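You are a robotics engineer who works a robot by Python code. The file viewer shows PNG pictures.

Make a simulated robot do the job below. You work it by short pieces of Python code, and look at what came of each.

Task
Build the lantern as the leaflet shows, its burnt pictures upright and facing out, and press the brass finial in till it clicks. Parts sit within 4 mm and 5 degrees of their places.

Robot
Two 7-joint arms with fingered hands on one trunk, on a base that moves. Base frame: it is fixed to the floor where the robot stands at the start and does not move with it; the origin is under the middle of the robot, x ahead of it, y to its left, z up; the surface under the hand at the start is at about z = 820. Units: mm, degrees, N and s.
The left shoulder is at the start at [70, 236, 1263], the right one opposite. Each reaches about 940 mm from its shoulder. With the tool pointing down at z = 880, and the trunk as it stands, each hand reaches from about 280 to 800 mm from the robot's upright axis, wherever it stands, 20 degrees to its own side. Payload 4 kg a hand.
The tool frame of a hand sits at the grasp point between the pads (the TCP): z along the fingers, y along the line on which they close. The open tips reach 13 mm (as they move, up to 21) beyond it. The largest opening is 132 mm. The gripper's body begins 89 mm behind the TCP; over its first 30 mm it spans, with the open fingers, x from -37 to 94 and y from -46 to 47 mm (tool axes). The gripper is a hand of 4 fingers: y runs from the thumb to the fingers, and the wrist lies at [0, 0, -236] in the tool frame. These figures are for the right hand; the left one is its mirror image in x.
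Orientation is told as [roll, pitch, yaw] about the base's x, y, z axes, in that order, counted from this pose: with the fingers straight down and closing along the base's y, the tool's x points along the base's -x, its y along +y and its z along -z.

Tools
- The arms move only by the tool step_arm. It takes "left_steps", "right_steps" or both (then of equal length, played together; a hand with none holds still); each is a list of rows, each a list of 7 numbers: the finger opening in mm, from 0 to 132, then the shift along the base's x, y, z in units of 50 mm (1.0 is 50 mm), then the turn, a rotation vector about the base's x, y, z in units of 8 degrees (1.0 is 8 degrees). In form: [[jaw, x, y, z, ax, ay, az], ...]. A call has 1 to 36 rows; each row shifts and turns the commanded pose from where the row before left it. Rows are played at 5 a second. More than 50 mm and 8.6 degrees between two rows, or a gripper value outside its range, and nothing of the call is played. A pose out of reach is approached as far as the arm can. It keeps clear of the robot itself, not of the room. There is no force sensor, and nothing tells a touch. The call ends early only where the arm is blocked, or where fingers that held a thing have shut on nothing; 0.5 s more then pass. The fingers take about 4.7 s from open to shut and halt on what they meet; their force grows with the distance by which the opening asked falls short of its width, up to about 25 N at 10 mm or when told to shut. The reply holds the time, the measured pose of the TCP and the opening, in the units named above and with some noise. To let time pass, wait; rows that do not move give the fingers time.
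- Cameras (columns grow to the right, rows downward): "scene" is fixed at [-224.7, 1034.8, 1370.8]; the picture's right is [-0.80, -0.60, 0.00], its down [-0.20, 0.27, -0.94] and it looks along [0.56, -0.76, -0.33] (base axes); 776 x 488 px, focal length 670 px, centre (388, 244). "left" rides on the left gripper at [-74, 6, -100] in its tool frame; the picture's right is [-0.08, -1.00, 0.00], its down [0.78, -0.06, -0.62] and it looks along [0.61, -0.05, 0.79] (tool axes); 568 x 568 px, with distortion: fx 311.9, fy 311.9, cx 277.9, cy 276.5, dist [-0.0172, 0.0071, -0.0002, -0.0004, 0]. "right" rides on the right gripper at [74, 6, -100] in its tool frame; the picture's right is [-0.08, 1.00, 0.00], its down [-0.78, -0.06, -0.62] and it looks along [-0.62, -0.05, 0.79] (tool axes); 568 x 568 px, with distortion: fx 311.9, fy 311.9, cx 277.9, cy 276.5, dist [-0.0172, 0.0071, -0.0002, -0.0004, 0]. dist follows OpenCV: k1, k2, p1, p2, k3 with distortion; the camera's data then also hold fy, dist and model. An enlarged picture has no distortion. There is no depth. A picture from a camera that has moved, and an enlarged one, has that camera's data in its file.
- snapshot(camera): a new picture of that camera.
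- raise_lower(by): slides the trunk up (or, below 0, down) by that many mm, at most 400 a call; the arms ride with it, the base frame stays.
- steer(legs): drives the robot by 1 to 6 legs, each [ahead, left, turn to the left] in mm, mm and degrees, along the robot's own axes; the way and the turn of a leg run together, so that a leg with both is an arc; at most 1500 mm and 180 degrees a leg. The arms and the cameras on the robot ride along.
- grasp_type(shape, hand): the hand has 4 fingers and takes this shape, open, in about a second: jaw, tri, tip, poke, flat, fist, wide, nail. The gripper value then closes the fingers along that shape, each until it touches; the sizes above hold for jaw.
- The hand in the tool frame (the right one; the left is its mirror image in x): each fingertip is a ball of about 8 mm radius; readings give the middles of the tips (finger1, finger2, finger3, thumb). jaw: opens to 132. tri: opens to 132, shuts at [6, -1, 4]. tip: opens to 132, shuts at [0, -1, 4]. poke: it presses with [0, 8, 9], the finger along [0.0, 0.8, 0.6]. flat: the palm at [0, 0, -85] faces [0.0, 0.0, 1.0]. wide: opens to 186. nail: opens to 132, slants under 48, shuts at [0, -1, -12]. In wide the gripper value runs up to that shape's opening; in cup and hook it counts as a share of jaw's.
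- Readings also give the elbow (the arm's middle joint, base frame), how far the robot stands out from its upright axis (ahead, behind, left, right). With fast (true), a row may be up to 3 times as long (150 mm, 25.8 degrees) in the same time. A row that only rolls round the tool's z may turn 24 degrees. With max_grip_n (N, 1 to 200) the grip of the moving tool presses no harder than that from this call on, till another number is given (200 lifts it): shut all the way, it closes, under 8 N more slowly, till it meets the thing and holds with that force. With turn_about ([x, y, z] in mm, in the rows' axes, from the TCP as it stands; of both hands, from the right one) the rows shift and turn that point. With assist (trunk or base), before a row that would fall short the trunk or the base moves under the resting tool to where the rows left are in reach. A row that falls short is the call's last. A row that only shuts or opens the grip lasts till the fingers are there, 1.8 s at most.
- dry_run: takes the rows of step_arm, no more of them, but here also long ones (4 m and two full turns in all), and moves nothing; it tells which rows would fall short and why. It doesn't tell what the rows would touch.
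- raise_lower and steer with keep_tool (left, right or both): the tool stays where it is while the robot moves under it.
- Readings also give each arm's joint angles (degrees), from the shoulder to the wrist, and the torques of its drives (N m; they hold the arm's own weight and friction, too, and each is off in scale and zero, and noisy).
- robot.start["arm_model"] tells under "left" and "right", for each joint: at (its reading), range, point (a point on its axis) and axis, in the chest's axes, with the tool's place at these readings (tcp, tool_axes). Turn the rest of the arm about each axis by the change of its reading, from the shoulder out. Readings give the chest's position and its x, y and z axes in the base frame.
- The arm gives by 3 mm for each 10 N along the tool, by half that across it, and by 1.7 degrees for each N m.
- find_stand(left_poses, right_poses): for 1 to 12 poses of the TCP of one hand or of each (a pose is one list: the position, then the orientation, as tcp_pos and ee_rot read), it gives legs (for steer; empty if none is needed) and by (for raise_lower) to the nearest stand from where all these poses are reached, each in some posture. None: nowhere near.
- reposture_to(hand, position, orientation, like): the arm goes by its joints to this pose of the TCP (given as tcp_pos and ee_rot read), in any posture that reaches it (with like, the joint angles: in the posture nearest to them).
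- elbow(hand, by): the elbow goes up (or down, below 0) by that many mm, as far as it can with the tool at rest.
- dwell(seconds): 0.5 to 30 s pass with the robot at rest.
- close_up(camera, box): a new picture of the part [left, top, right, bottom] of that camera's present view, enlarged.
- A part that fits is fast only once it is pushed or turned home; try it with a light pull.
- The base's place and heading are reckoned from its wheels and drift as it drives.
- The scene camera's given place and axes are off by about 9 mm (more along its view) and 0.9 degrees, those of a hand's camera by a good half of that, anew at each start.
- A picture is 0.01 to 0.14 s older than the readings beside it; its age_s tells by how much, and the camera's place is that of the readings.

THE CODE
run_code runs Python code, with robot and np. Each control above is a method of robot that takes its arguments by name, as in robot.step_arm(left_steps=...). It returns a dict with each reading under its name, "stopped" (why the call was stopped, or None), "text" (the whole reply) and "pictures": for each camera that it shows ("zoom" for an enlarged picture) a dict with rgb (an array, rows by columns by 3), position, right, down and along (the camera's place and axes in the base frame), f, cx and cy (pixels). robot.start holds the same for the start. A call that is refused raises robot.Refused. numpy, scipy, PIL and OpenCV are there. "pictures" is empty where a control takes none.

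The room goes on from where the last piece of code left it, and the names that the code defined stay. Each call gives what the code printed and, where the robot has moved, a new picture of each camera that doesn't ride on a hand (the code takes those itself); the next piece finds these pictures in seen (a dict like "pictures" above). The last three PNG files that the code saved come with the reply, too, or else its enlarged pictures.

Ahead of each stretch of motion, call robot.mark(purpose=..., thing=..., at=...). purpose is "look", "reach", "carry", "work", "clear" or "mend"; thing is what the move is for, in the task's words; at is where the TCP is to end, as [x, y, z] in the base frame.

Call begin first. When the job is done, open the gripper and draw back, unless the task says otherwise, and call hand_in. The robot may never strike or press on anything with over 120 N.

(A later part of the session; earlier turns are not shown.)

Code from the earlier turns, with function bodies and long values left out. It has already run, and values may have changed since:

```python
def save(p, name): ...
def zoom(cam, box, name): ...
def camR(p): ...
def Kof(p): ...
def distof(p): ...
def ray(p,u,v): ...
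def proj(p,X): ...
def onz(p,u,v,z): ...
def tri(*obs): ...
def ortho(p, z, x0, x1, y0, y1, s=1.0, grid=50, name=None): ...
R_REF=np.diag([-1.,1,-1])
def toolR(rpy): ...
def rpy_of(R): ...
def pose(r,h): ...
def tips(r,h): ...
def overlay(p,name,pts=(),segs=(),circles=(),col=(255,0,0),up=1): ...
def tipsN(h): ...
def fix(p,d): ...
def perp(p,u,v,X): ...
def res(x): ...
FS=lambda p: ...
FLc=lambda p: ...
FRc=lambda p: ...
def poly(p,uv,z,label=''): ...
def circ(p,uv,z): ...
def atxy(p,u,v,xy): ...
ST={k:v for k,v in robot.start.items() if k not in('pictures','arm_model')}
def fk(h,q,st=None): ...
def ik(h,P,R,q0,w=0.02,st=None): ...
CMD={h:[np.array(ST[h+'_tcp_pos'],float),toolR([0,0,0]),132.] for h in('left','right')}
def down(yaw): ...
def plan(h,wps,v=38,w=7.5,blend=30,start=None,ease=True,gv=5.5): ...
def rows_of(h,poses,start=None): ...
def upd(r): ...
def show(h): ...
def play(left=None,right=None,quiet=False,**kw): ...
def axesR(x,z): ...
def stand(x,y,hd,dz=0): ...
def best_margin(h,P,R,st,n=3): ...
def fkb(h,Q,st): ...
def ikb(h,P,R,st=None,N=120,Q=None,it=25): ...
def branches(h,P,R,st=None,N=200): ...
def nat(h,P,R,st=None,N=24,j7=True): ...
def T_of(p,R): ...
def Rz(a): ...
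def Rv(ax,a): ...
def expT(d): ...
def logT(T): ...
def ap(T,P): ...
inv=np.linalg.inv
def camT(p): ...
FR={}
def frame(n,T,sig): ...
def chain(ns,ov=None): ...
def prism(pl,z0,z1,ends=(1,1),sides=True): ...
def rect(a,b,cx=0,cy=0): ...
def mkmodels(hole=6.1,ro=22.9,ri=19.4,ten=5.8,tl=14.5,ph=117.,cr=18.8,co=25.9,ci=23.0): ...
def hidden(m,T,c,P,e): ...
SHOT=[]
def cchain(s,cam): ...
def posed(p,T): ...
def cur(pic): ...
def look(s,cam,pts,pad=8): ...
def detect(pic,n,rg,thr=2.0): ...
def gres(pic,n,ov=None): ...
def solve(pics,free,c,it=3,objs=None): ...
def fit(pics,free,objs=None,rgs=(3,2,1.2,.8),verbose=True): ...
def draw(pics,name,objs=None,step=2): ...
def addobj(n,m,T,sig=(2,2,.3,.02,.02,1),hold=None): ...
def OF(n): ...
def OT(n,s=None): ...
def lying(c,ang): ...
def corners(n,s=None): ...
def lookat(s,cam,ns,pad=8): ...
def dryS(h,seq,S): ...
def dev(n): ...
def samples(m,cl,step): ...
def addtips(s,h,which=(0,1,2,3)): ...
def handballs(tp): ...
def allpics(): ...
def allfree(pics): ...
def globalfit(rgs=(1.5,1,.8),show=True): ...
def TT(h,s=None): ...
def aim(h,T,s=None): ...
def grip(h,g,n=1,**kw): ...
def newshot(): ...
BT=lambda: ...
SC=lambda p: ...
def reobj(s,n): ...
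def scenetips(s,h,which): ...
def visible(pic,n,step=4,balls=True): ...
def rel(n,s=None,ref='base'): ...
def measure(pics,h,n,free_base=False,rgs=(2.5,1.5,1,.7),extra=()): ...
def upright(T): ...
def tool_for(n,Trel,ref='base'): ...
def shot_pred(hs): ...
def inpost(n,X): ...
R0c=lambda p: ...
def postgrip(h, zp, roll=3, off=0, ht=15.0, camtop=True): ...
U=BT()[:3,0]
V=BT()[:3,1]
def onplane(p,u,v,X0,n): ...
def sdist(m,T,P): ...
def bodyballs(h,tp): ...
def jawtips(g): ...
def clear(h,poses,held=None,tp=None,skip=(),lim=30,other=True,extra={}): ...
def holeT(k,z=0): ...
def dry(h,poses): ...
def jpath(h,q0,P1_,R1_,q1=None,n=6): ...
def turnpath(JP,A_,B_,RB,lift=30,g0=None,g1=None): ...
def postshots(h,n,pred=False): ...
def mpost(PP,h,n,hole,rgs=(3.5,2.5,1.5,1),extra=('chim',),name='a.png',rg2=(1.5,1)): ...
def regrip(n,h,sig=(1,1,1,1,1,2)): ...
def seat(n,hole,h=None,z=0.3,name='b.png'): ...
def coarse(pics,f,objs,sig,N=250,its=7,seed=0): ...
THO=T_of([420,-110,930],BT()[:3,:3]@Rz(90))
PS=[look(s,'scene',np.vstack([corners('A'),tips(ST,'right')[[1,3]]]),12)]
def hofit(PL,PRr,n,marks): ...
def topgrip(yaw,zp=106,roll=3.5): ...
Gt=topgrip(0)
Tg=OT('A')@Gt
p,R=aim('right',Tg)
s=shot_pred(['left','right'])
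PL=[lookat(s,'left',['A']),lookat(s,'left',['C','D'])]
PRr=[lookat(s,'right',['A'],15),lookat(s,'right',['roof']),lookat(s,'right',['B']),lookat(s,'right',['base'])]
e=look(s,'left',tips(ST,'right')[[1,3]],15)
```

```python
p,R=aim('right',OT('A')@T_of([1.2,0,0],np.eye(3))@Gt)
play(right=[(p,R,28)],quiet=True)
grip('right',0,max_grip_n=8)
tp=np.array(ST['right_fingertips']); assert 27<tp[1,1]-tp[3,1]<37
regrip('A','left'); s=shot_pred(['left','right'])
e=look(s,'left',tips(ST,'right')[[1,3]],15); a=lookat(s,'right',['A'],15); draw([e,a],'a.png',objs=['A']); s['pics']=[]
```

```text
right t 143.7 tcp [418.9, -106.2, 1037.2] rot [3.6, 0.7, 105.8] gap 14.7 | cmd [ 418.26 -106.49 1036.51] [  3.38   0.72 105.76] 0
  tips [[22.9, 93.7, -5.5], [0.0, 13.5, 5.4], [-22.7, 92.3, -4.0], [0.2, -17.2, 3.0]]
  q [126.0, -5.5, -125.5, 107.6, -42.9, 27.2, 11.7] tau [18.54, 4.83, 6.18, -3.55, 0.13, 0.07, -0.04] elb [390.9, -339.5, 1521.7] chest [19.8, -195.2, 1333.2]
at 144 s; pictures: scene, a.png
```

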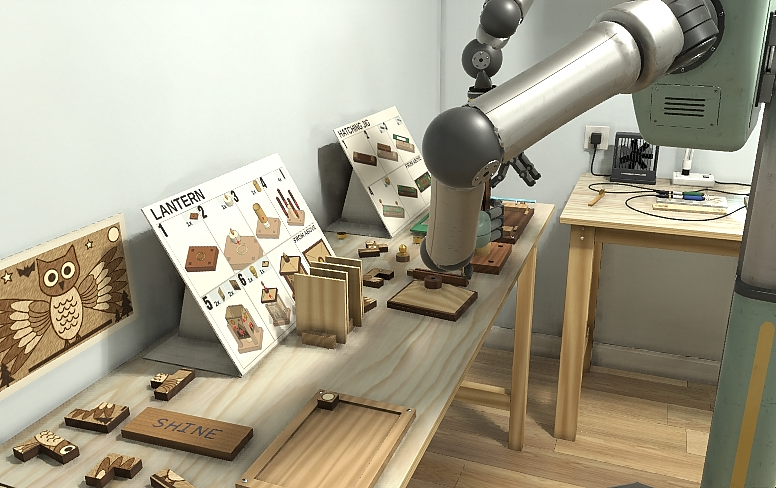

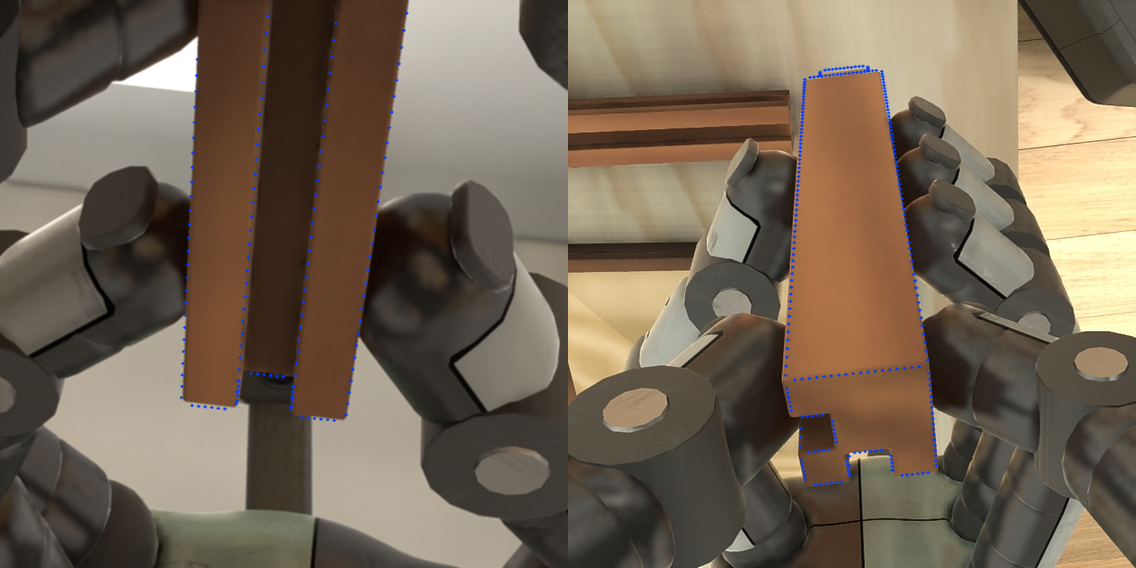

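```python
Gr=inv(TT('right'))@OT('A')
robot.mark(purpose='clear',thing='post',at=[float(x) for x in CMD['left'][0]+V*45])
grip('left',32,quiet=True)
addobj('A','post',Gr,(5,5,2,3,3,5),'right'); s=shot_pred(['left','right'])
P=[lookat(s,'left',['A'],15),lookat(s,'right',['A'],15)]
print(coarse(P,OF('A'),['A'],(3,3,1,1.5,1.5,3))); fit(P,[OF('A')],objs=['A'],rgs=(1.5,1)); print(dev(OF('A')),ST['right_fingertips']); draw(P,'a.png',objs=['A'])
pr,Rr=aim('right',tool_for('A',holeT('NR',29))); print(pr,rpy_of(Rr))
p=CMD['right'][0]
PR=plan('right',[(p-V*30,None,None,14),(pr+[0,0,50]-U*6,Rr,None,24),(pr,None,None,14)],blend=25)
clear('right',PR,held='A')
TB=OT('B')@postgrip('left',42,3,-1,14.6,camtop=False)
p,R=CMD['left'][:2]; A_=p+V*40+[0,0,10]; B_=TB[:3,3]+[0,-2,75]
qa=ik('left',A_,R,ST['left_joint angles'])[0]; m,qb,_=nat('left',B_,TB[:3,:3],None,100); print(qa,qb,m)
JP,_=jpath('left',qa,None,None,qb,8)
PLf=plan('left',[(A_,None,None,14)]+turnpath(JP,A_,B_,TB[:3,:3],25)+[(TB[:3,3]+[0,-2,42],None,None,18)],w=7.5,blend=14)
clear('left',PLf,skip=['A'],other=False,lim=45); dry('left',PLf); dry('right',PR)
def both_clear(PLf,PR):
    n=max(len(PLf),len(PR)); m=1e9; Bl=bodyballs('left',ST['left_fingertips']); Br=bodyballs('right',ST['right_fingertips']); o=[]
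    for i in range(n):
        a=ap(T_of(*PLf[min(i,len(PLf)-1)][:2]),Bl[:,:3]); b=ap(T_of(*PR[min(i,len(PR)-1)][:2]),Br[:,:3]); o.append(int((np.linalg.norm(a[:,None]-b,axis=2)-Bl[:,3:]-Br[:,3]).min()))
    print('hands',o)
both_clear(PLf,PR)
```

```text
0.87
  left 35 {'A': (184, 0.14)}
  right 35 {'A': (129, 0.12)}
[ 0.82 -0.42  0.43 -0.12 -0.58  1.01] [[23.1, 83.9, 2.8], [0.0, 13.5, 5.4], [-22.8, 81.0, 3.0], [0.2, -17.2, 3.0]]
[ 466.16 -270.56  976.63] [  3.69   0.56 106.22]
clear 14 {('hand', 'otherhand'): (24.7, 0), ('held', 'otherhand'): (5.5, 1), ('held', 'chim'): (10.0, 6), ('held', 'base'): (12.5, 13)}
[  57.     62.36 -114.34  105.38   21.93   43.26  -38.56] [  98.74   14.5  -123.67   95.22  -61.16    5.46  -94.02] 22.83829274917997
clear 23 {('hand', 'roof'): (28.9, 4), ('hand', 'C'): (23.3, 20), ('hand', 'B'): (29.2, 22), ('hand', 'base'): (43.2, 22), ('hand', 'table'): (43.3, 22)}
every row is in reach
every row is in reach
hands [23, 28, 47, 71, 92, 114, 133, 152, 167, 172, 170, 166, 161, 158, 155, 151, 147, 138, 131, 120, 113, 110, 109]
at 145 s; pictures: scene, a.png
```

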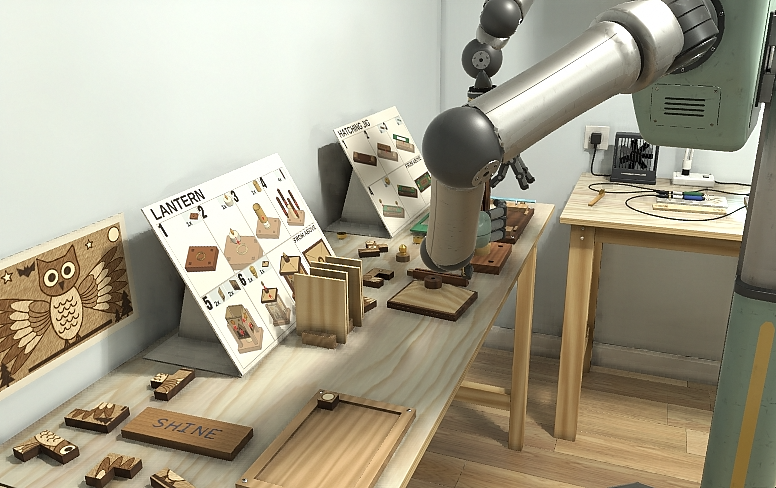

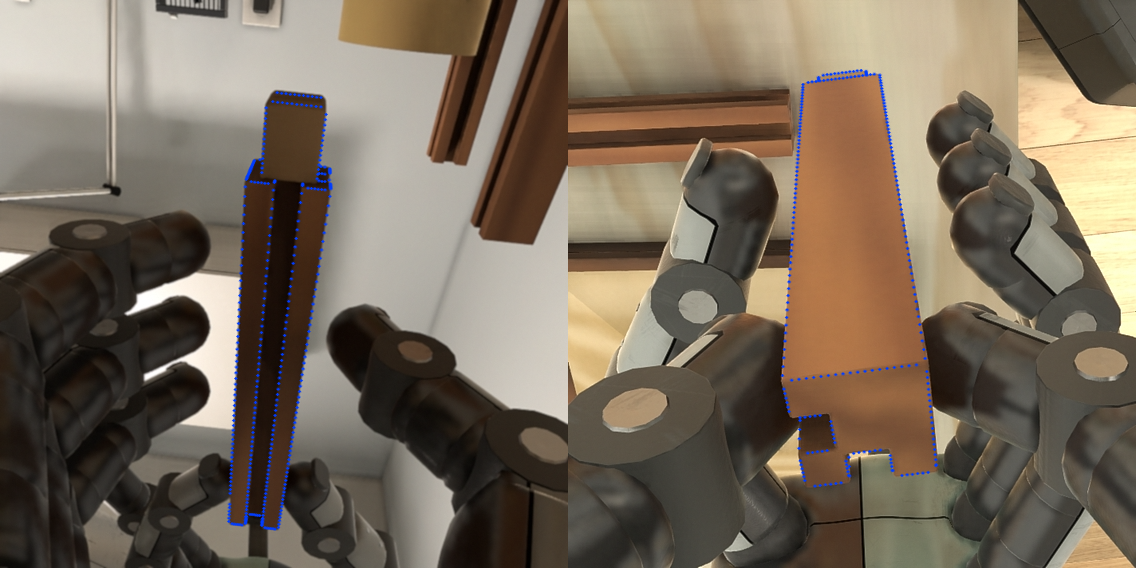

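```python
p=CMD['right'][0]
PR=plan('right',[(p-V*30,None,None,12),(pr+[0,0,58]-U*12,Rr,None,20),(pr,None,None,12)],blend=22)
clear('right',PR,held='A')
robot.mark(purpose='carry',thing='post',at=[float(x) for x in pr-[0,0,29]])
play(left=PLf,right=PR)
regrip('A','right',(3,3,2,2,2,3)); PP=postshots('right','A'); s=SHOT[-1]; Rk=f"right{s['k']}"
print(coarse(PP[:3],Rk,['base','chim','D'],(2,2,2,.2,.2,.2)),coarse(PP,OF('A'),['A'],(3,3,1.5,1.5,1.5,3)))
E=mpost(PP,'right','A','NR',rgs=(1,),extra=('D',),rg2=(1,)); draw([PP[1],PP[3]],'b.png')
```

```text
clear 17 {('hand', 'otherhand'): (24.7, 0), ('held', 'otherhand'): (5.6, 1), ('held', 'chim'): (13.5, 7), ('held', 'base'): (12.5, 16)}
left t 150.7 tcp [508.6, -52.3, 878.8] rot [2.9, 0.1, 12.3] gap 31.3 | cmd [508.43 -54.32 876.51] [ 3.   -0.01 12.28] 32.0
  tips [[-22.5, 24.2, 6.2], [-0.3, 24.2, 4.9], [22.6, 23.8, 5.8], [-0.4, -26.0, 3.7]]
  q [98.0, 13.4, -128.7, 94.8, -55.6, 4.6, -93.3] tau [23.81, 0.51, 4.93, -2.79, -0.18, -0.09, 0.14] elb [394.6, 133.7, 1362.3] chest [21.3, -198.1, 1332.0]
right t 150.7 tcp [467.1, -270.2, 977.9] rot [3.6, 0.5, 106.4] gap 14.7 | cmd [ 466.16 -270.56  976.63] [  3.69   0.56 106.22] 0.0
  tips [[23.1, 83.9, 2.8], [0.0, 13.5, 5.4], [-22.1, 79.2, 2.7], [0.2, -17.2, 3.0]]
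  q [113.7, 21.2, -128.3, 115.4, -56.0, 11.6, -11.5] tau [19.9, -0.73, 7.39, -1.03, -0.07, 0.12, 0.0] elb [433.1, -496.9, 1446.7] chest [21.3, -198.1, 1332.0]
0.79 0.81
 fit [('r', {'base': (31, 0.2), 'A': (125, 0.05)}), ('r', {'base': (101, 0.12), 'A': (124, 0.07)}), ('r', {'base': (25, 0.26), 'A': (57, 0.06)}), ('s', {'base': (25, 0.03), 'A': (229, 0.13)}), ('s', {'base': (85, 0.21), 'A': (121, 0.11)}), ('s', {'base': (169, 0.13), 'A': (57, 0.23)})]
 tool dev [ 1.87  0.19  2.64 -0.04  0.25  0.02] grip [-0.61 -0.05  2.32 -0.14 -0.63  0.16]
 shoulder [ 0.52 -1.18 30.11 -0.06 -0.59  0.33] tip [ 0.67 -1.19 15.41]
at 151 s; pictures: scene, a.png, b.png
```

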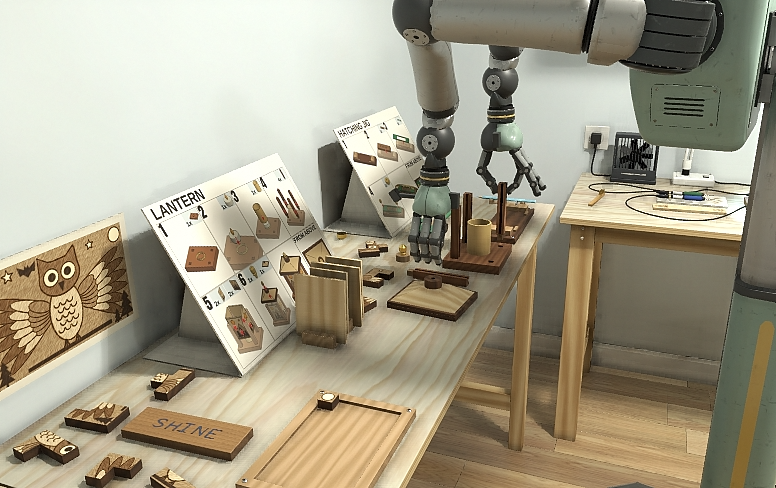

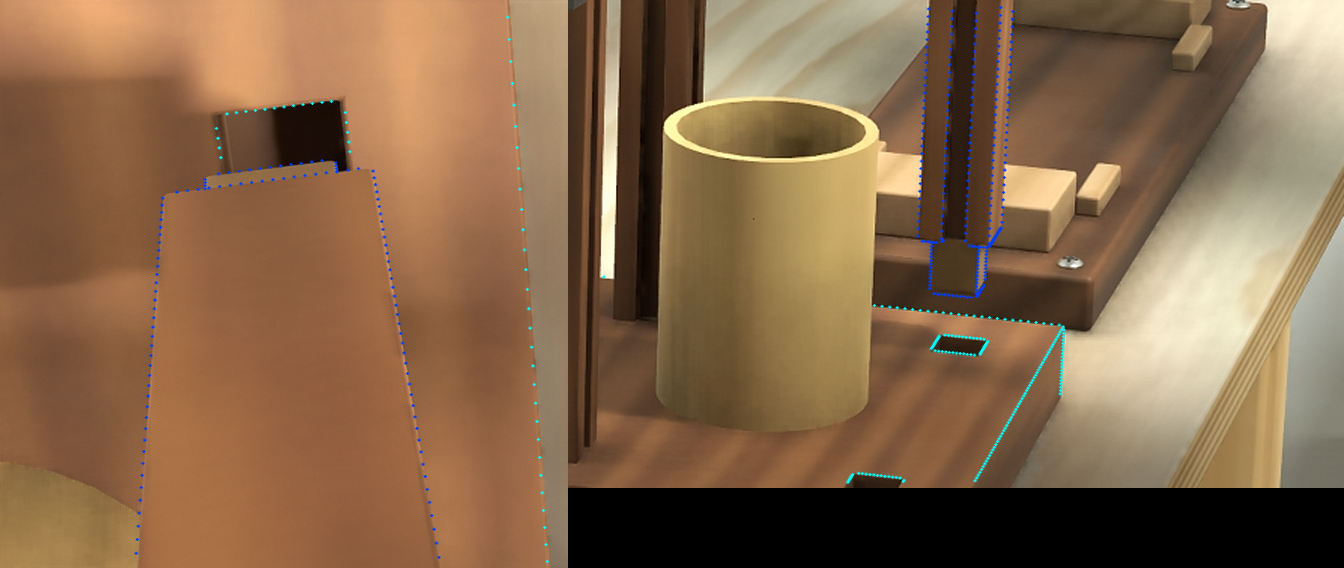

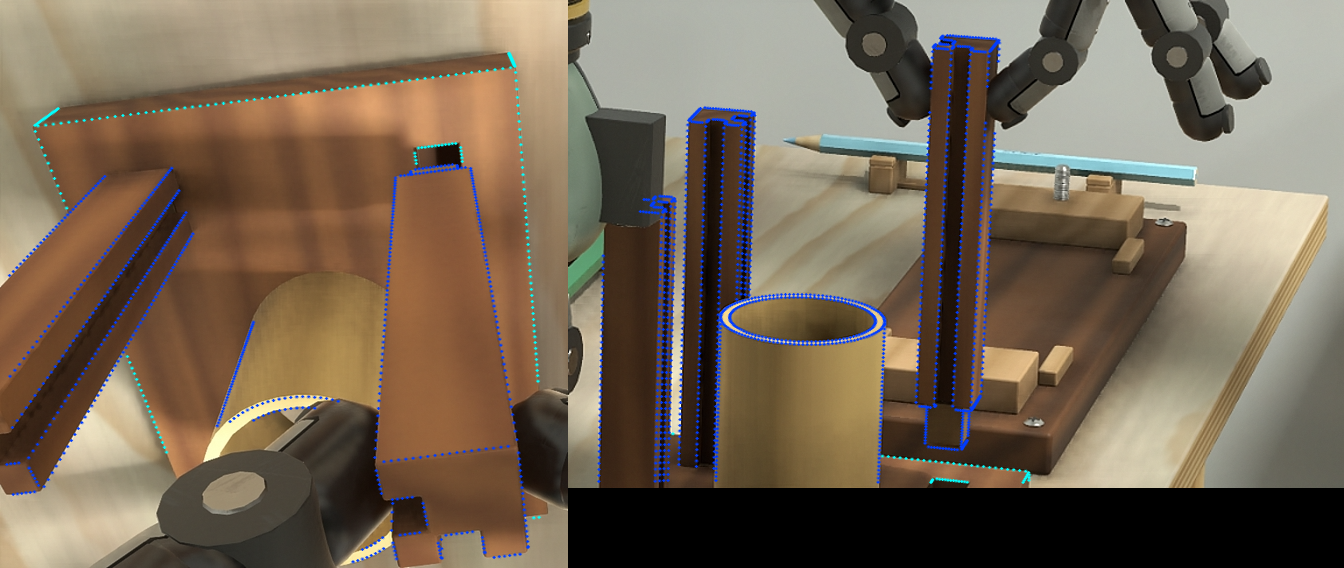

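```python
p,R=aim('right',tool_for('A',holeT('NR',16.7)))
play(right=plan('right',[(p,R,None,5)]),quiet=True)
regrip('A','right',(1.5,1.5,1.5,1,1,2)); addobj('base','base',BT(),(.5,.5,.05,.01,.01,.2)); PP=postshots('right','A',True); E=mpost(PP,'right','A','NR',rgs=(1.5,1),extra=())
Rk=f"right{SHOT[-1]['k']}"; fit(PP,[Rk,OF('A'),OF('base')],objs=['A','base'],rgs=(1,.6),verbose=False); E=inv(holeT('NR'))@rel('A'); print(dev(OF('base')),logT(E),ap(E,[0,0,-14.7]))
```

```text
fit [('r', {'base': (24, 0.16), 'A': (128, 0.05)}), ('r', {'base': (91, 0.08), 'A': (128, 0.07)}), ('r', {'base': (13, 0.15), 'A': (57, 0.06)}), ('s', {'base': (40, 0.11), 'A': (228, 0.11)}), ('s', {'base': (113, 0.19), 'A': (117, 0.13)}), ('s', {'base': (154, 0.14), 'A': (67, 0.15)})]
 tool dev [ 2.1  -0.67  0.94 -0.02 -0.01  0.1 ] grip [ 0.15  0.01 -0.19  0.01 -0.01  0.03]
 shoulder [-0.02 -0.53 16.39 -0.04 -0.29 -0.09] tip [ 0.05 -0.53  1.69]
[-0.12  0.29 -0.   -0.   -0.   -0.02] [-0.08 -0.61 16.67 -0.05 -0.2  -0.09] [-0.03 -0.63  1.97]
at 152 s; pictures: scene, a.png
```

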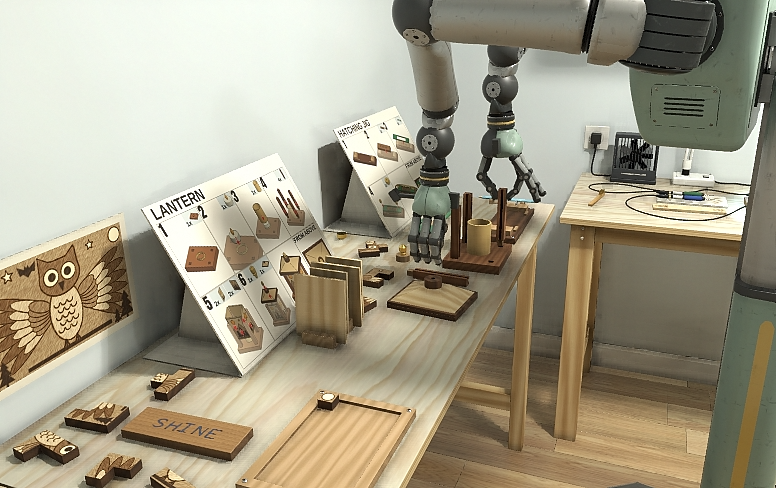

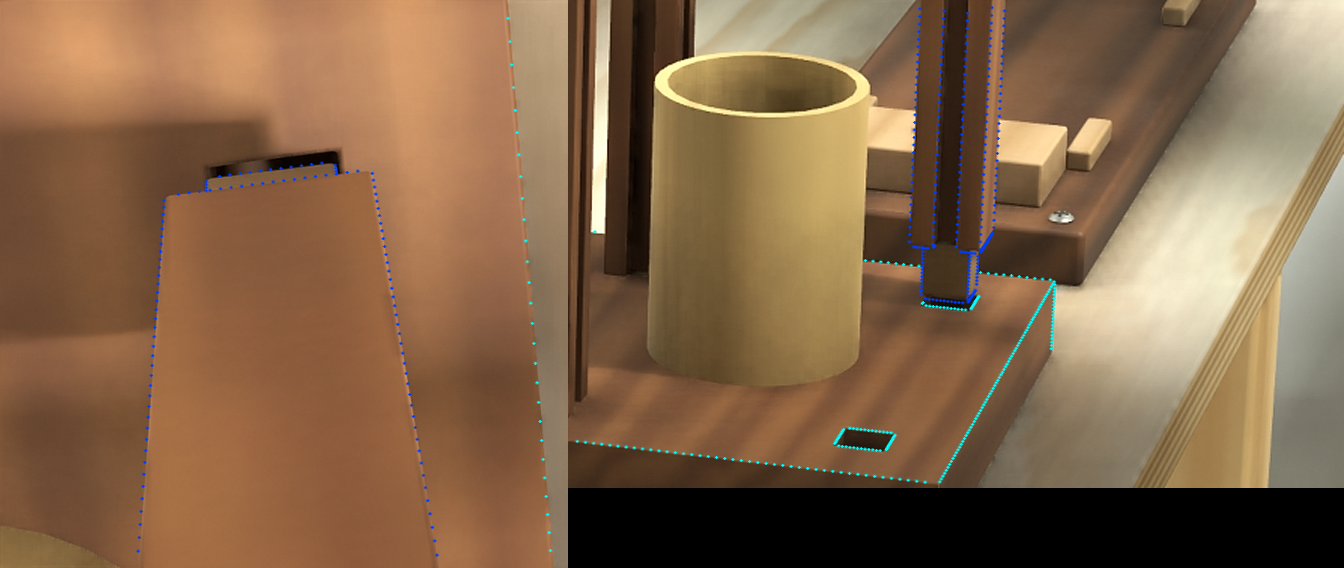

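```python
def insert_top(n,hole,dx=0,dy=0):
    p,R=aim('right',tool_for(n,holeT(hole,15.8)@T_of([dx,dy,0],np.eye(3))))
    robot.mark(purpose='work',thing='post',at=[float(x) for x in p-[0,0,15.8]])
    play(right=[(p-[0,0,z],R,0) for z in(0,1.2,2.8,4.8)],quiet=True)
    regrip(n,'right',(1.5,1.5,2,1,1,2)); PP=postshots('right',n,True); Rk=f"right{SHOT[-1]['k']}"
    print(coarse(PP[:3],Rk,['base'],(1,1,1.5,.1,.1,.1)),coarse(PP,OF(n),[n],(1.5,1.5,1.5,1,1,1)))
    E=mpost(PP,'right',n,hole,rgs=(1,),extra=(),rg2=(1,))
    if E[2,3]<12.8 and np.abs(ap(E,[0,0,-14.7])[:2]).max()<.9:
        play(right=[(p-[0,0,z],R,0) for z in(7,10,13,15.5,17)])
        PP=postshots('right',n,True)
        fit([q for q in PP if q and q['cam']=='right'],[f"right{SHOT[-1]['k']}"],objs=['base'],rgs=(2,1.5,1),verbose=False)
        seat(n,hole,'right'); draw([PP[1],PP[3]],'b.png',objs=[n])
insert_top('A','NR',-.15,-.15)
```

```text
0.84 0.75
 fit [('r', {'base': (25, 0.11), 'A': (121, 0.1)}), ('r', {'base': (92, 0.07), 'A': (119, 0.1)}), ('r', {'base': (13, 0.09), 'A': (46, 0.12)}), ('s', {'base': (48, 0.07), 'A': (192, 0.13)}), ('s', {'base': (115, 0.07), 'A': (97, 0.11)}), ('s', {'base': (152, 0.1), 'A': (56, 0.11)})]
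 tool dev [ 0.85 -0.98  2.76 -0.1  -0.09  0.07] grip [-0.32  0.61  1.11  0.39  0.94  1.2 ]
 shoulder [-0.51  1.9  12.85  0.73  0.75  1.05] tip [-0.7   2.09 -1.85]
at 153 s; pictures: scene, a.png
```

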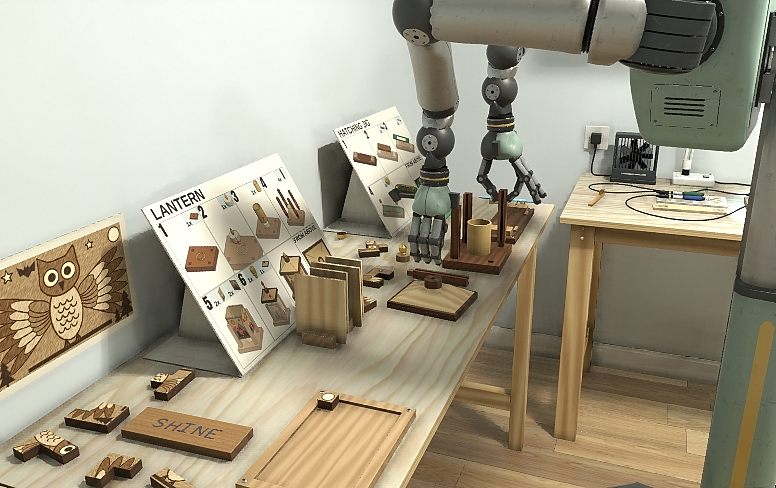

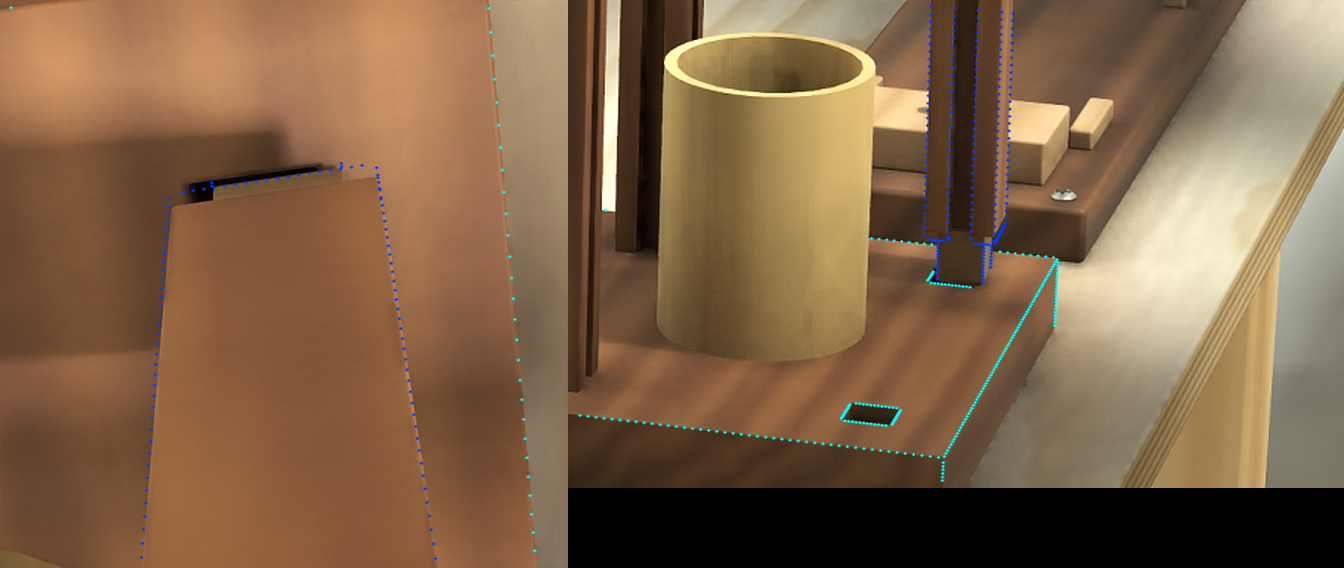

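```python
show('right'); s=SHOT[-1]; s0=SHOT[-2]
print('tool moved',logT(inv(TT('right',s0))@TT('right',s)),'cmd',logT(inv(T_of(*s0['cmd']['right'][:2]))@T_of(*s['cmd']['right'][:2])))
p,R=CMD['right'][:2]
robot.mark(purpose='mend',thing='post',at=[float(x) for x in p+U*1.5+[0,0,5]])
play(right=[(p+[0,0,3],R,0),(p+U*1.5+[0,0,5.2],R,0)])
def remeasure(n,hole,h='right',sg=(2,2,2,1,1,1.5)):
    regrip(n,h,(2,2,2,1.5,1.5,2)); PP=postshots(h,n,True); Rk=f"{h}{SHOT[-1]['k']}"
    print(coarse(PP[:3],Rk,['base'],(1.5,1.5,1.5,.15,.15,.15)),coarse(PP,OF(n),[n],sg))
    E=mpost(PP,h,n,hole,rgs=(1,),extra=(),rg2=(1,)); s=SHOT[-1]; s0=SHOT[-2]
    print('tool moved',logT(inv(TT(h,s0))@TT(h,s)),'cmd',logT(inv(T_of(*s0['cmd'][h][:2]))@T_of(*s['cmd'][h][:2]))); return E,PP
E,PP=remeasure('A','NR')
```

```text
right t 153.1 tcp [465.2, -272.7, 959.5] rot [4.0, 1.0, 105.7] gap 15.1 | cmd [ 464.54 -270.14  957.51] [  3.79   1.34 105.98] 0
  tips [[23.1, 83.9, 2.8], [0.0, 13.5, 5.4], [-22.1, 79.2, 2.7], [0.1, -16.1, 2.4]]
  q [111.3, 20.2, -129.0, 114.1, -55.7, 10.0, -11.3] tau [18.6, -1.08, 6.37, -0.55, 0.1, -0.02, -0.09] elb [435.2, -491.6, 1436.5] chest [20.8, -198.0, 1332.1]
tool moved [ 0.03  0.83  5.   -0.4   0.01  0.05] cmd [-0.4   0.    5.69 -0.05  0.2  -0.08]
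right t 153.7 tcp [466.2, -269.8, 964.7] rot [4.0, 1.0, 105.7] gap 15.0 | cmd [ 465.98 -269.69  962.71] [  3.79   1.34 105.98] 0
  tips [[23.1, 83.9, 2.8], [0.0, 13.5, 5.4], [-22.1, 79.2, 2.7], [0.1, -16.1, 2.4]]
  q [111.8, 20.3, -128.8, 114.2, -56.0, 10.5, -11.2] tau [20.41, -0.2, 7.35, -0.94, -0.11, 0.13, -0.04] elb [437.7, -491.1, 1437.2] chest [21.3, -198.0, 1331.9]
0.91 0.83
 fit [('r', {'base': (26, 0.11), 'A': (123, 0.09)}), ('r', {'base': (92, 0.12), 'A': (124, 0.08)}), ('r', {'base': (15, 0.11), 'A': (53, 0.16)}), ('s', {'base': (39, 0.08), 'A': (230, 0.13)}), ('s', {'base': (112, 0.1), 'A': (122, 0.11)}), ('s', {'base': (152, 0.09), 'A': (73, 0.13)})]
 tool dev [ 1.29  0.52  0.78  0.02 -0.02  0.04] grip [-0.2  -0.16  0.19 -0.14 -0.06  0.33]
 shoulder [-1.12  0.52 17.29  0.56  0.88  1.43] tip [-1.35  0.66  2.59]
tool moved [ 0.11 -0.85 -4.31  0.04  0.19 -0.03] cmd [ 0.09 -1.15 -5.29  0.   -0.    0.  ]
at 154 s; pictures: scene, a.png
```

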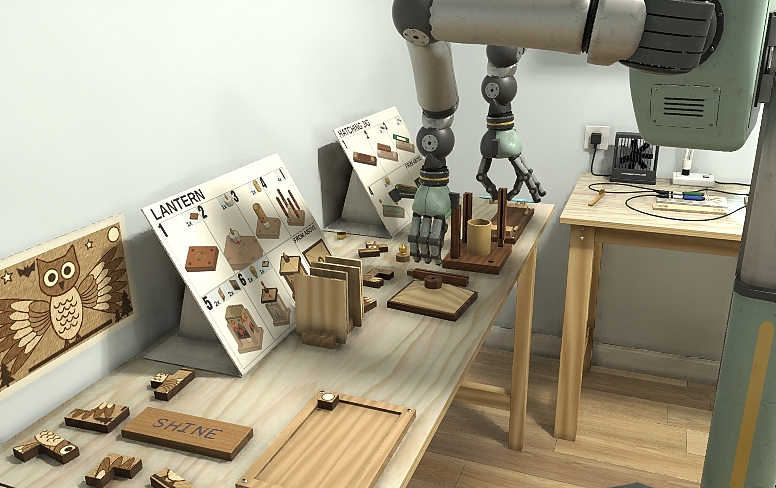

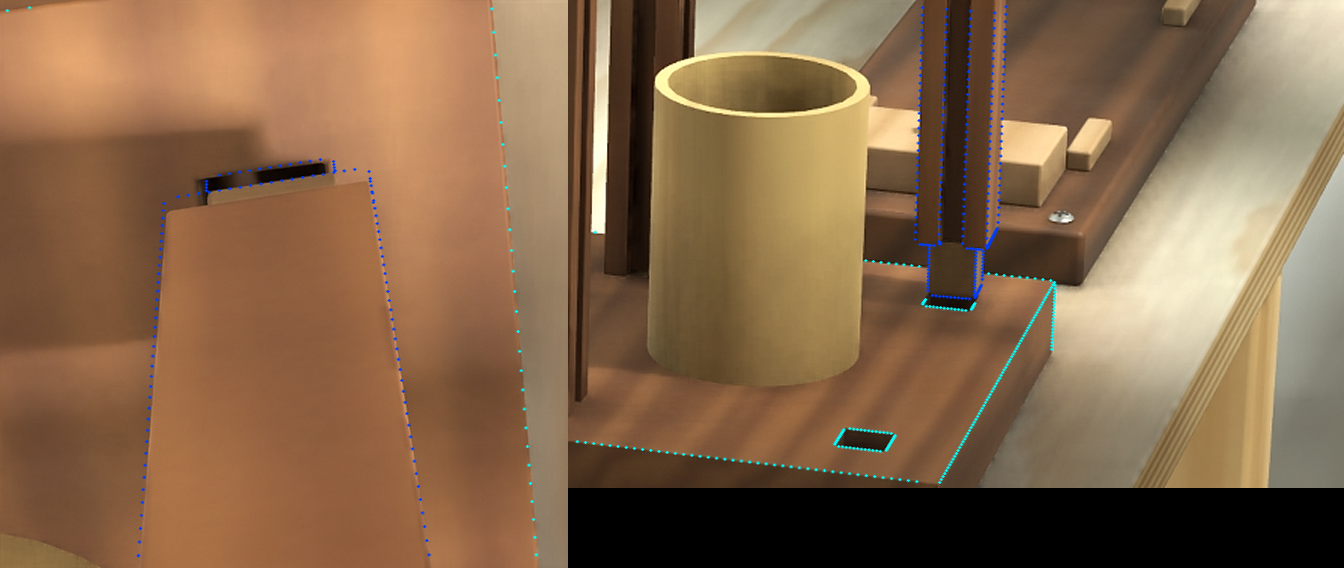

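```python
def swing(n,dx,dy=0,dz=0,zp=106):
    FR[OF(n)]['T']=FR[OF(n)]['T']@T_of([0,0,zp+dz],np.eye(3))@expT(np.array([0,0,0,np.degrees(dy/zp),-np.degrees(dx/zp),0]))@T_of([0,0,-zp],np.eye(3))
swing('A',1.1,0,.6); Rk=f"right{SHOT[-1]['k']}"
fit(PP,[Rk,OF('A')],objs=['A','base'],rgs=(.6,.5,.5)); E=inv(holeT('NR'))@rel('A'); print(logT(E),ap(E,[0,0,-14.7]))
draw([PP[2],PP[4]],'a.png',objs=['A']);draw([PP[0],PP[3]],'b.png',objs=['A'])
```

```text
right 39 {'A': (131, 0.06), 'base': (29, 0.14)}
  right 39 {'A': (130, 0.07), 'base': (88, 0.09)}
  right 39 {'A': (58, 0.06), 'base': (19, 0.16)}
  scene 39 {'A': (232, 0.15), 'base': (40, 0.08)}
  scene 39 {'A': (123, 0.11), 'base': (113, 0.1)}
  scene 39 {'A': (73, 0.11), 'base': (153, 0.09)}
[-0.13  0.62 17.78  0.57  0.32  1.51] [-0.22  0.77  3.08]
at 154 s; pictures: a.png, b.png
```

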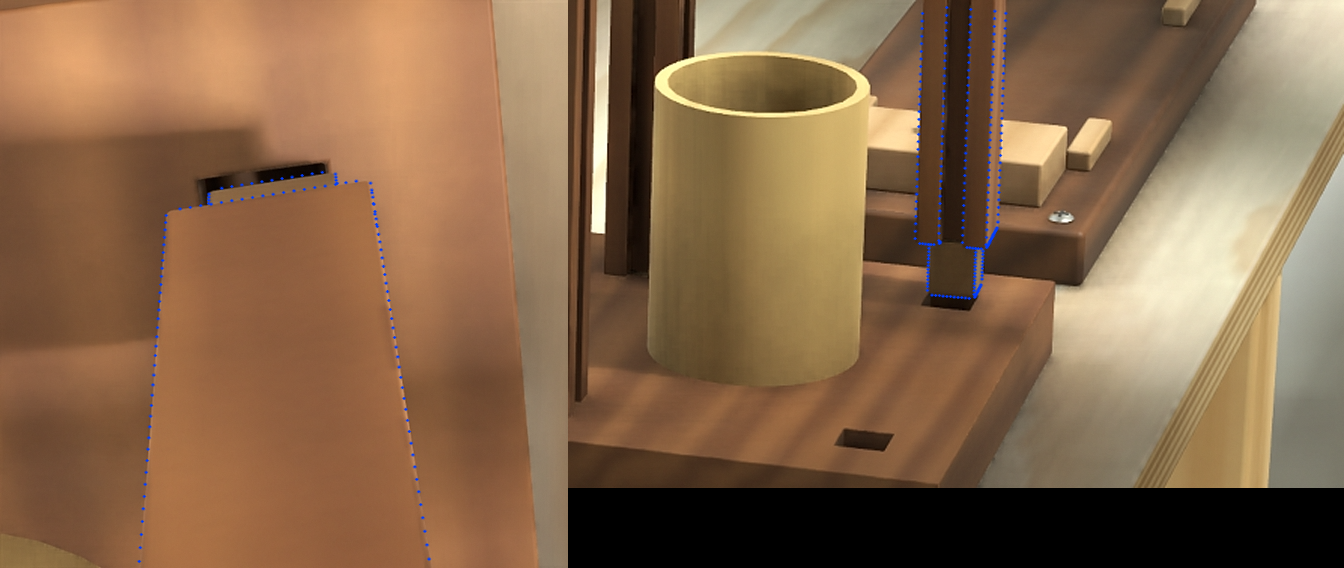

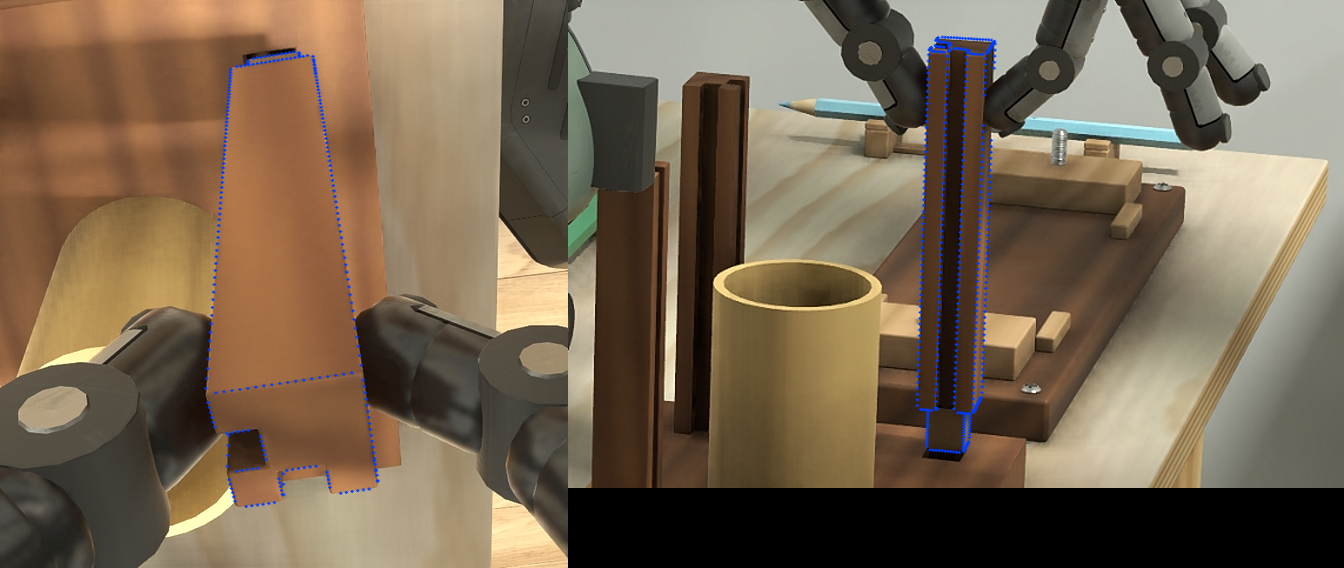

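```python
def tipto(E,z,dx=0,dy=0,keep=True):
    Rk_=E[:3,:3]@Rz(-logT(E)[5]) if keep else np.eye(3)
    return T_of(np.array([dx,dy,z])-Rk_@[0,0,-14.7],Rk_)
p,R=aim('right',tool_for('A',holeT('NR')@tipto(E,0.6)))
play(right=[(p+[0,0,1.2],R,0),(p,R,0)],quiet=True)
E,PP=remeasure('A','NR',sg=(.5,1,.5,.3,.3,1))
```

```text
0.91 0.85
 fit [('r', {'base': (28, 0.06), 'A': (127, 0.09)}), ('r', {'base': (84, 0.08), 'A': (130, 0.09)}), ('r', {'base': (14, 0.09), 'A': (54, 0.11)}), ('s', {'base': (37, 0.07), 'A': (227, 0.13)}), ('s', {'base': (108, 0.09), 'A': (118, 0.13)}), ('s', {'base': (148, 0.09), 'A': (69, 0.15)})]
 tool dev [ 0.47  0.16  0.42  0.06 -0.   -0.03] grip [-0.3  -0.04 -0.46 -0.    0.32 -0.08]
 shoulder [-0.75 -0.41 15.56  0.56  0.87  0.11] tip [-0.97 -0.27  0.87]
tool moved [-0.19 -1.15  1.7  -0.    0.14  1.33] cmd [-0.33 -0.98  2.42 -0.03 -0.08  1.51]
at 154 s; pictures: scene, a.png
```

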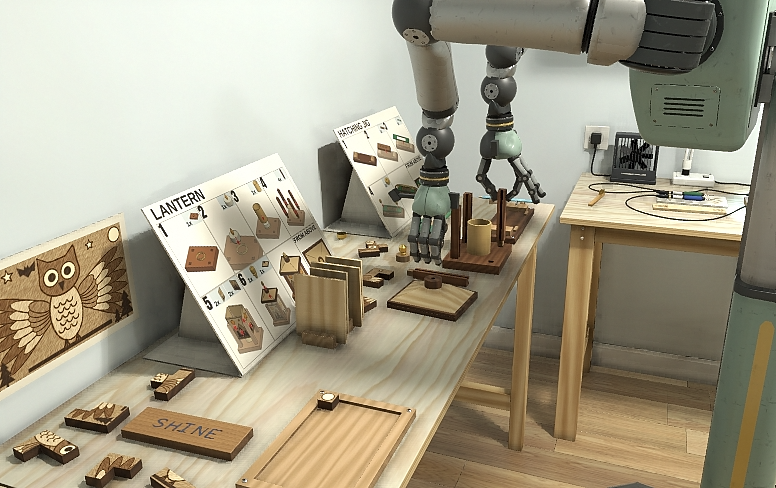

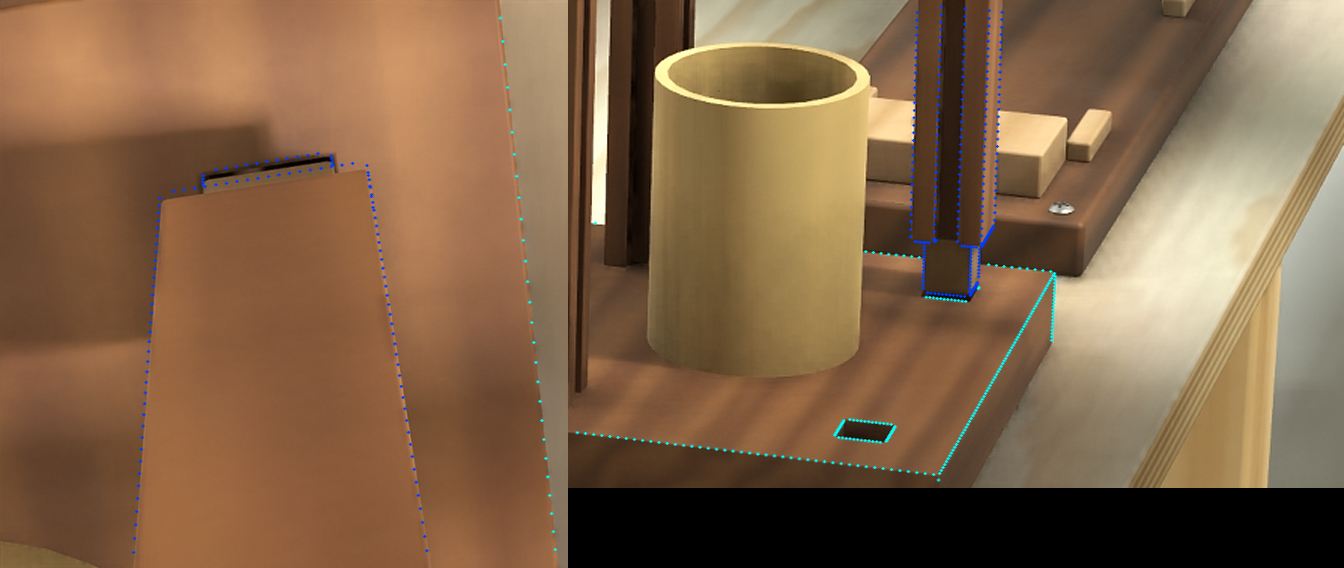

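```python
swing('A',.8,0,.4)
p,R=CMD['right'][:2]
robot.mark(purpose='work',thing='post',at=[float(x) for x in p-[0,0,16]])
play(right=[(p-[0,0,z],R,0) for z in(1.3,2.8,4.5)])
regrip('A','right'); PP=postshots('right','A',True); draw([PP[2],PP[4]],'a.png',objs=[])
```

```text
right t 155.2 tcp [466.8, -270.4, 957.2] rot [4.1, 1.4, 104.5] gap 15.0 | cmd [ 466.68 -269.21  955.73] [  3.78   1.36 104.47] 0
  tips [[23.1, 83.9, 2.8], [0.0, 13.5, 5.4], [-22.1, 79.2, 2.7], [0.1, -16.1, 2.4]]
  q [110.7, 19.9, -128.9, 113.4, -56.0, 9.8, -10.1] tau [20.45, 0.38, 7.41, -0.43, 0.05, -0.04, -0.06] elb [438.9, -489.6, 1433.2] chest [21.4, -197.9, 1332.0]
at 155 s; pictures: scene, a.png
```

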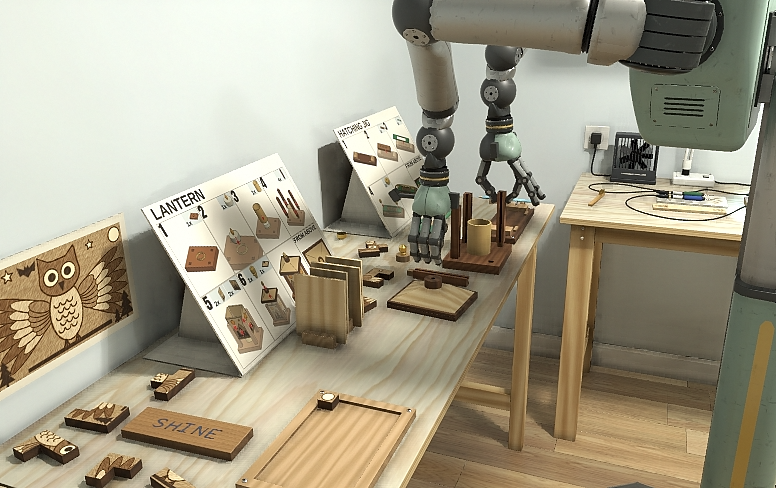

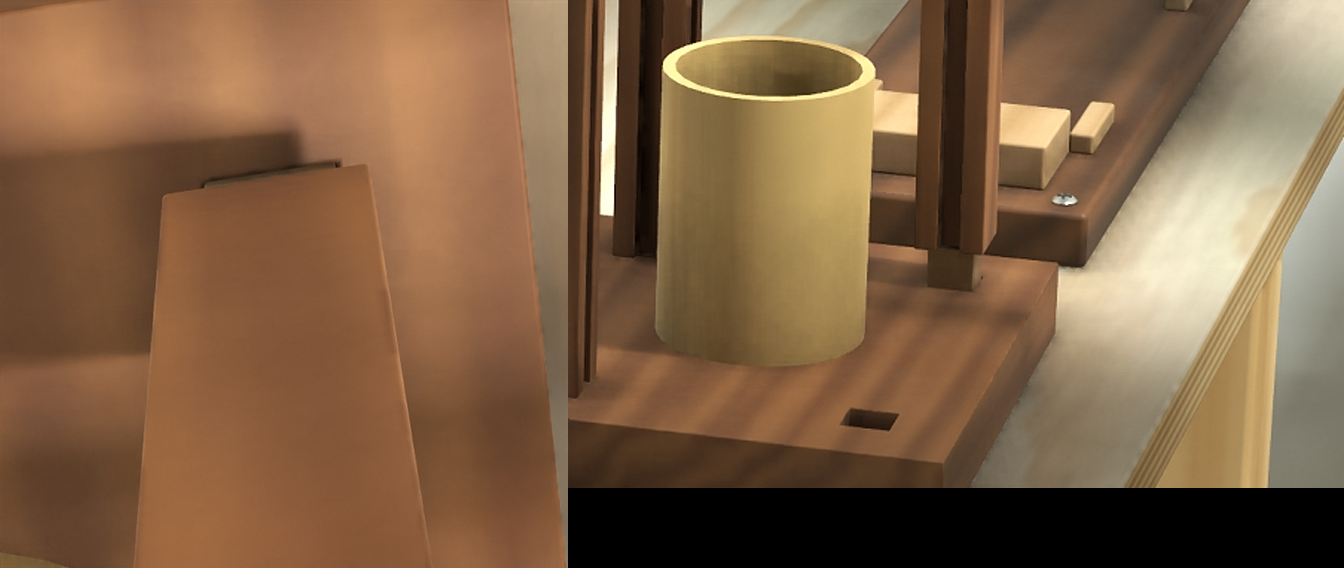

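```python
p,R=CMD['right'][:2]
play(right=[(p-[0,0,z]-U*z*.06,R,0) for z in(2.5,5.5,8.5,11,12.5)])
PP=postshots('right','A',True)
fit([q for q in PP if q and q['cam']=='right'],[f"right{SHOT[-1]['k']}"],objs=['base'],rgs=(2,1.5,1),verbose=False)
seat('A','NR','right'); draw([PP[1],PP[3]],'b.png',objs=['A'])
s=SHOT[-1]; Lk=f"left{s['k']}"
P=[lookat(s,'left',['B']),lookat(s,'left',['base'])]; fit(P,[Lk],objs=['B','base'],rgs=(4,3,2,1)); print(dev(Lk)); draw(P,'a.png')
TB=OT('B')@postgrip('left',42,3,-1,14.6,camtop=False); pa,Ra=aim('left',TB); print(logT(inv(TT('left'))@TB))
PA1=plan('left',[(pa,Ra,None,12)]); clear('left',[(TB[:3,3],TB[:3,:3],32)],skip=['B'])
```

```text
right t 156.6 tcp [466.8, -269.0, 946.2] rot [4.0, 1.3, 104.5] gap 15.0 | cmd [ 465.97 -269.43  943.23] [  3.78   1.36 104.47] 0
  tips [[23.1, 83.9, 2.8], [0.0, 13.5, 5.4], [-22.1, 79.2, 2.7], [0.1, -16.1, 2.4]]
  q [108.6, 20.0, -128.3, 112.7, -56.5, 8.3, -10.7] tau [19.37, -1.1, 6.68, -0.41, 0.04, -0.11, -0.06] elb [440.4, -487.2, 1420.3] chest [20.9, -198.1, 1331.5]
A [ 0.18 -0.36 -0.52  0.27  0.79  0.2 ]
  left 42 {'B': (185, 0.09), 'base': (16, 0.16)}
  left 42 {'base': (52, 0.16)}
[-0.01 -0.76  0.23  0.04 -0.1  -0.01]
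[ 0.88 -2.76 45.27 -0.04  0.15  0.16]
clear 1 {('hand', 'base'): (18.5, 0), ('hand', 'roof'): (2.4, 0), ('hand', 'C'): (25.4, 0), ('hand', 'table'): (1.3, 0)}
at 157 s; pictures: scene, b.png, a.png
```

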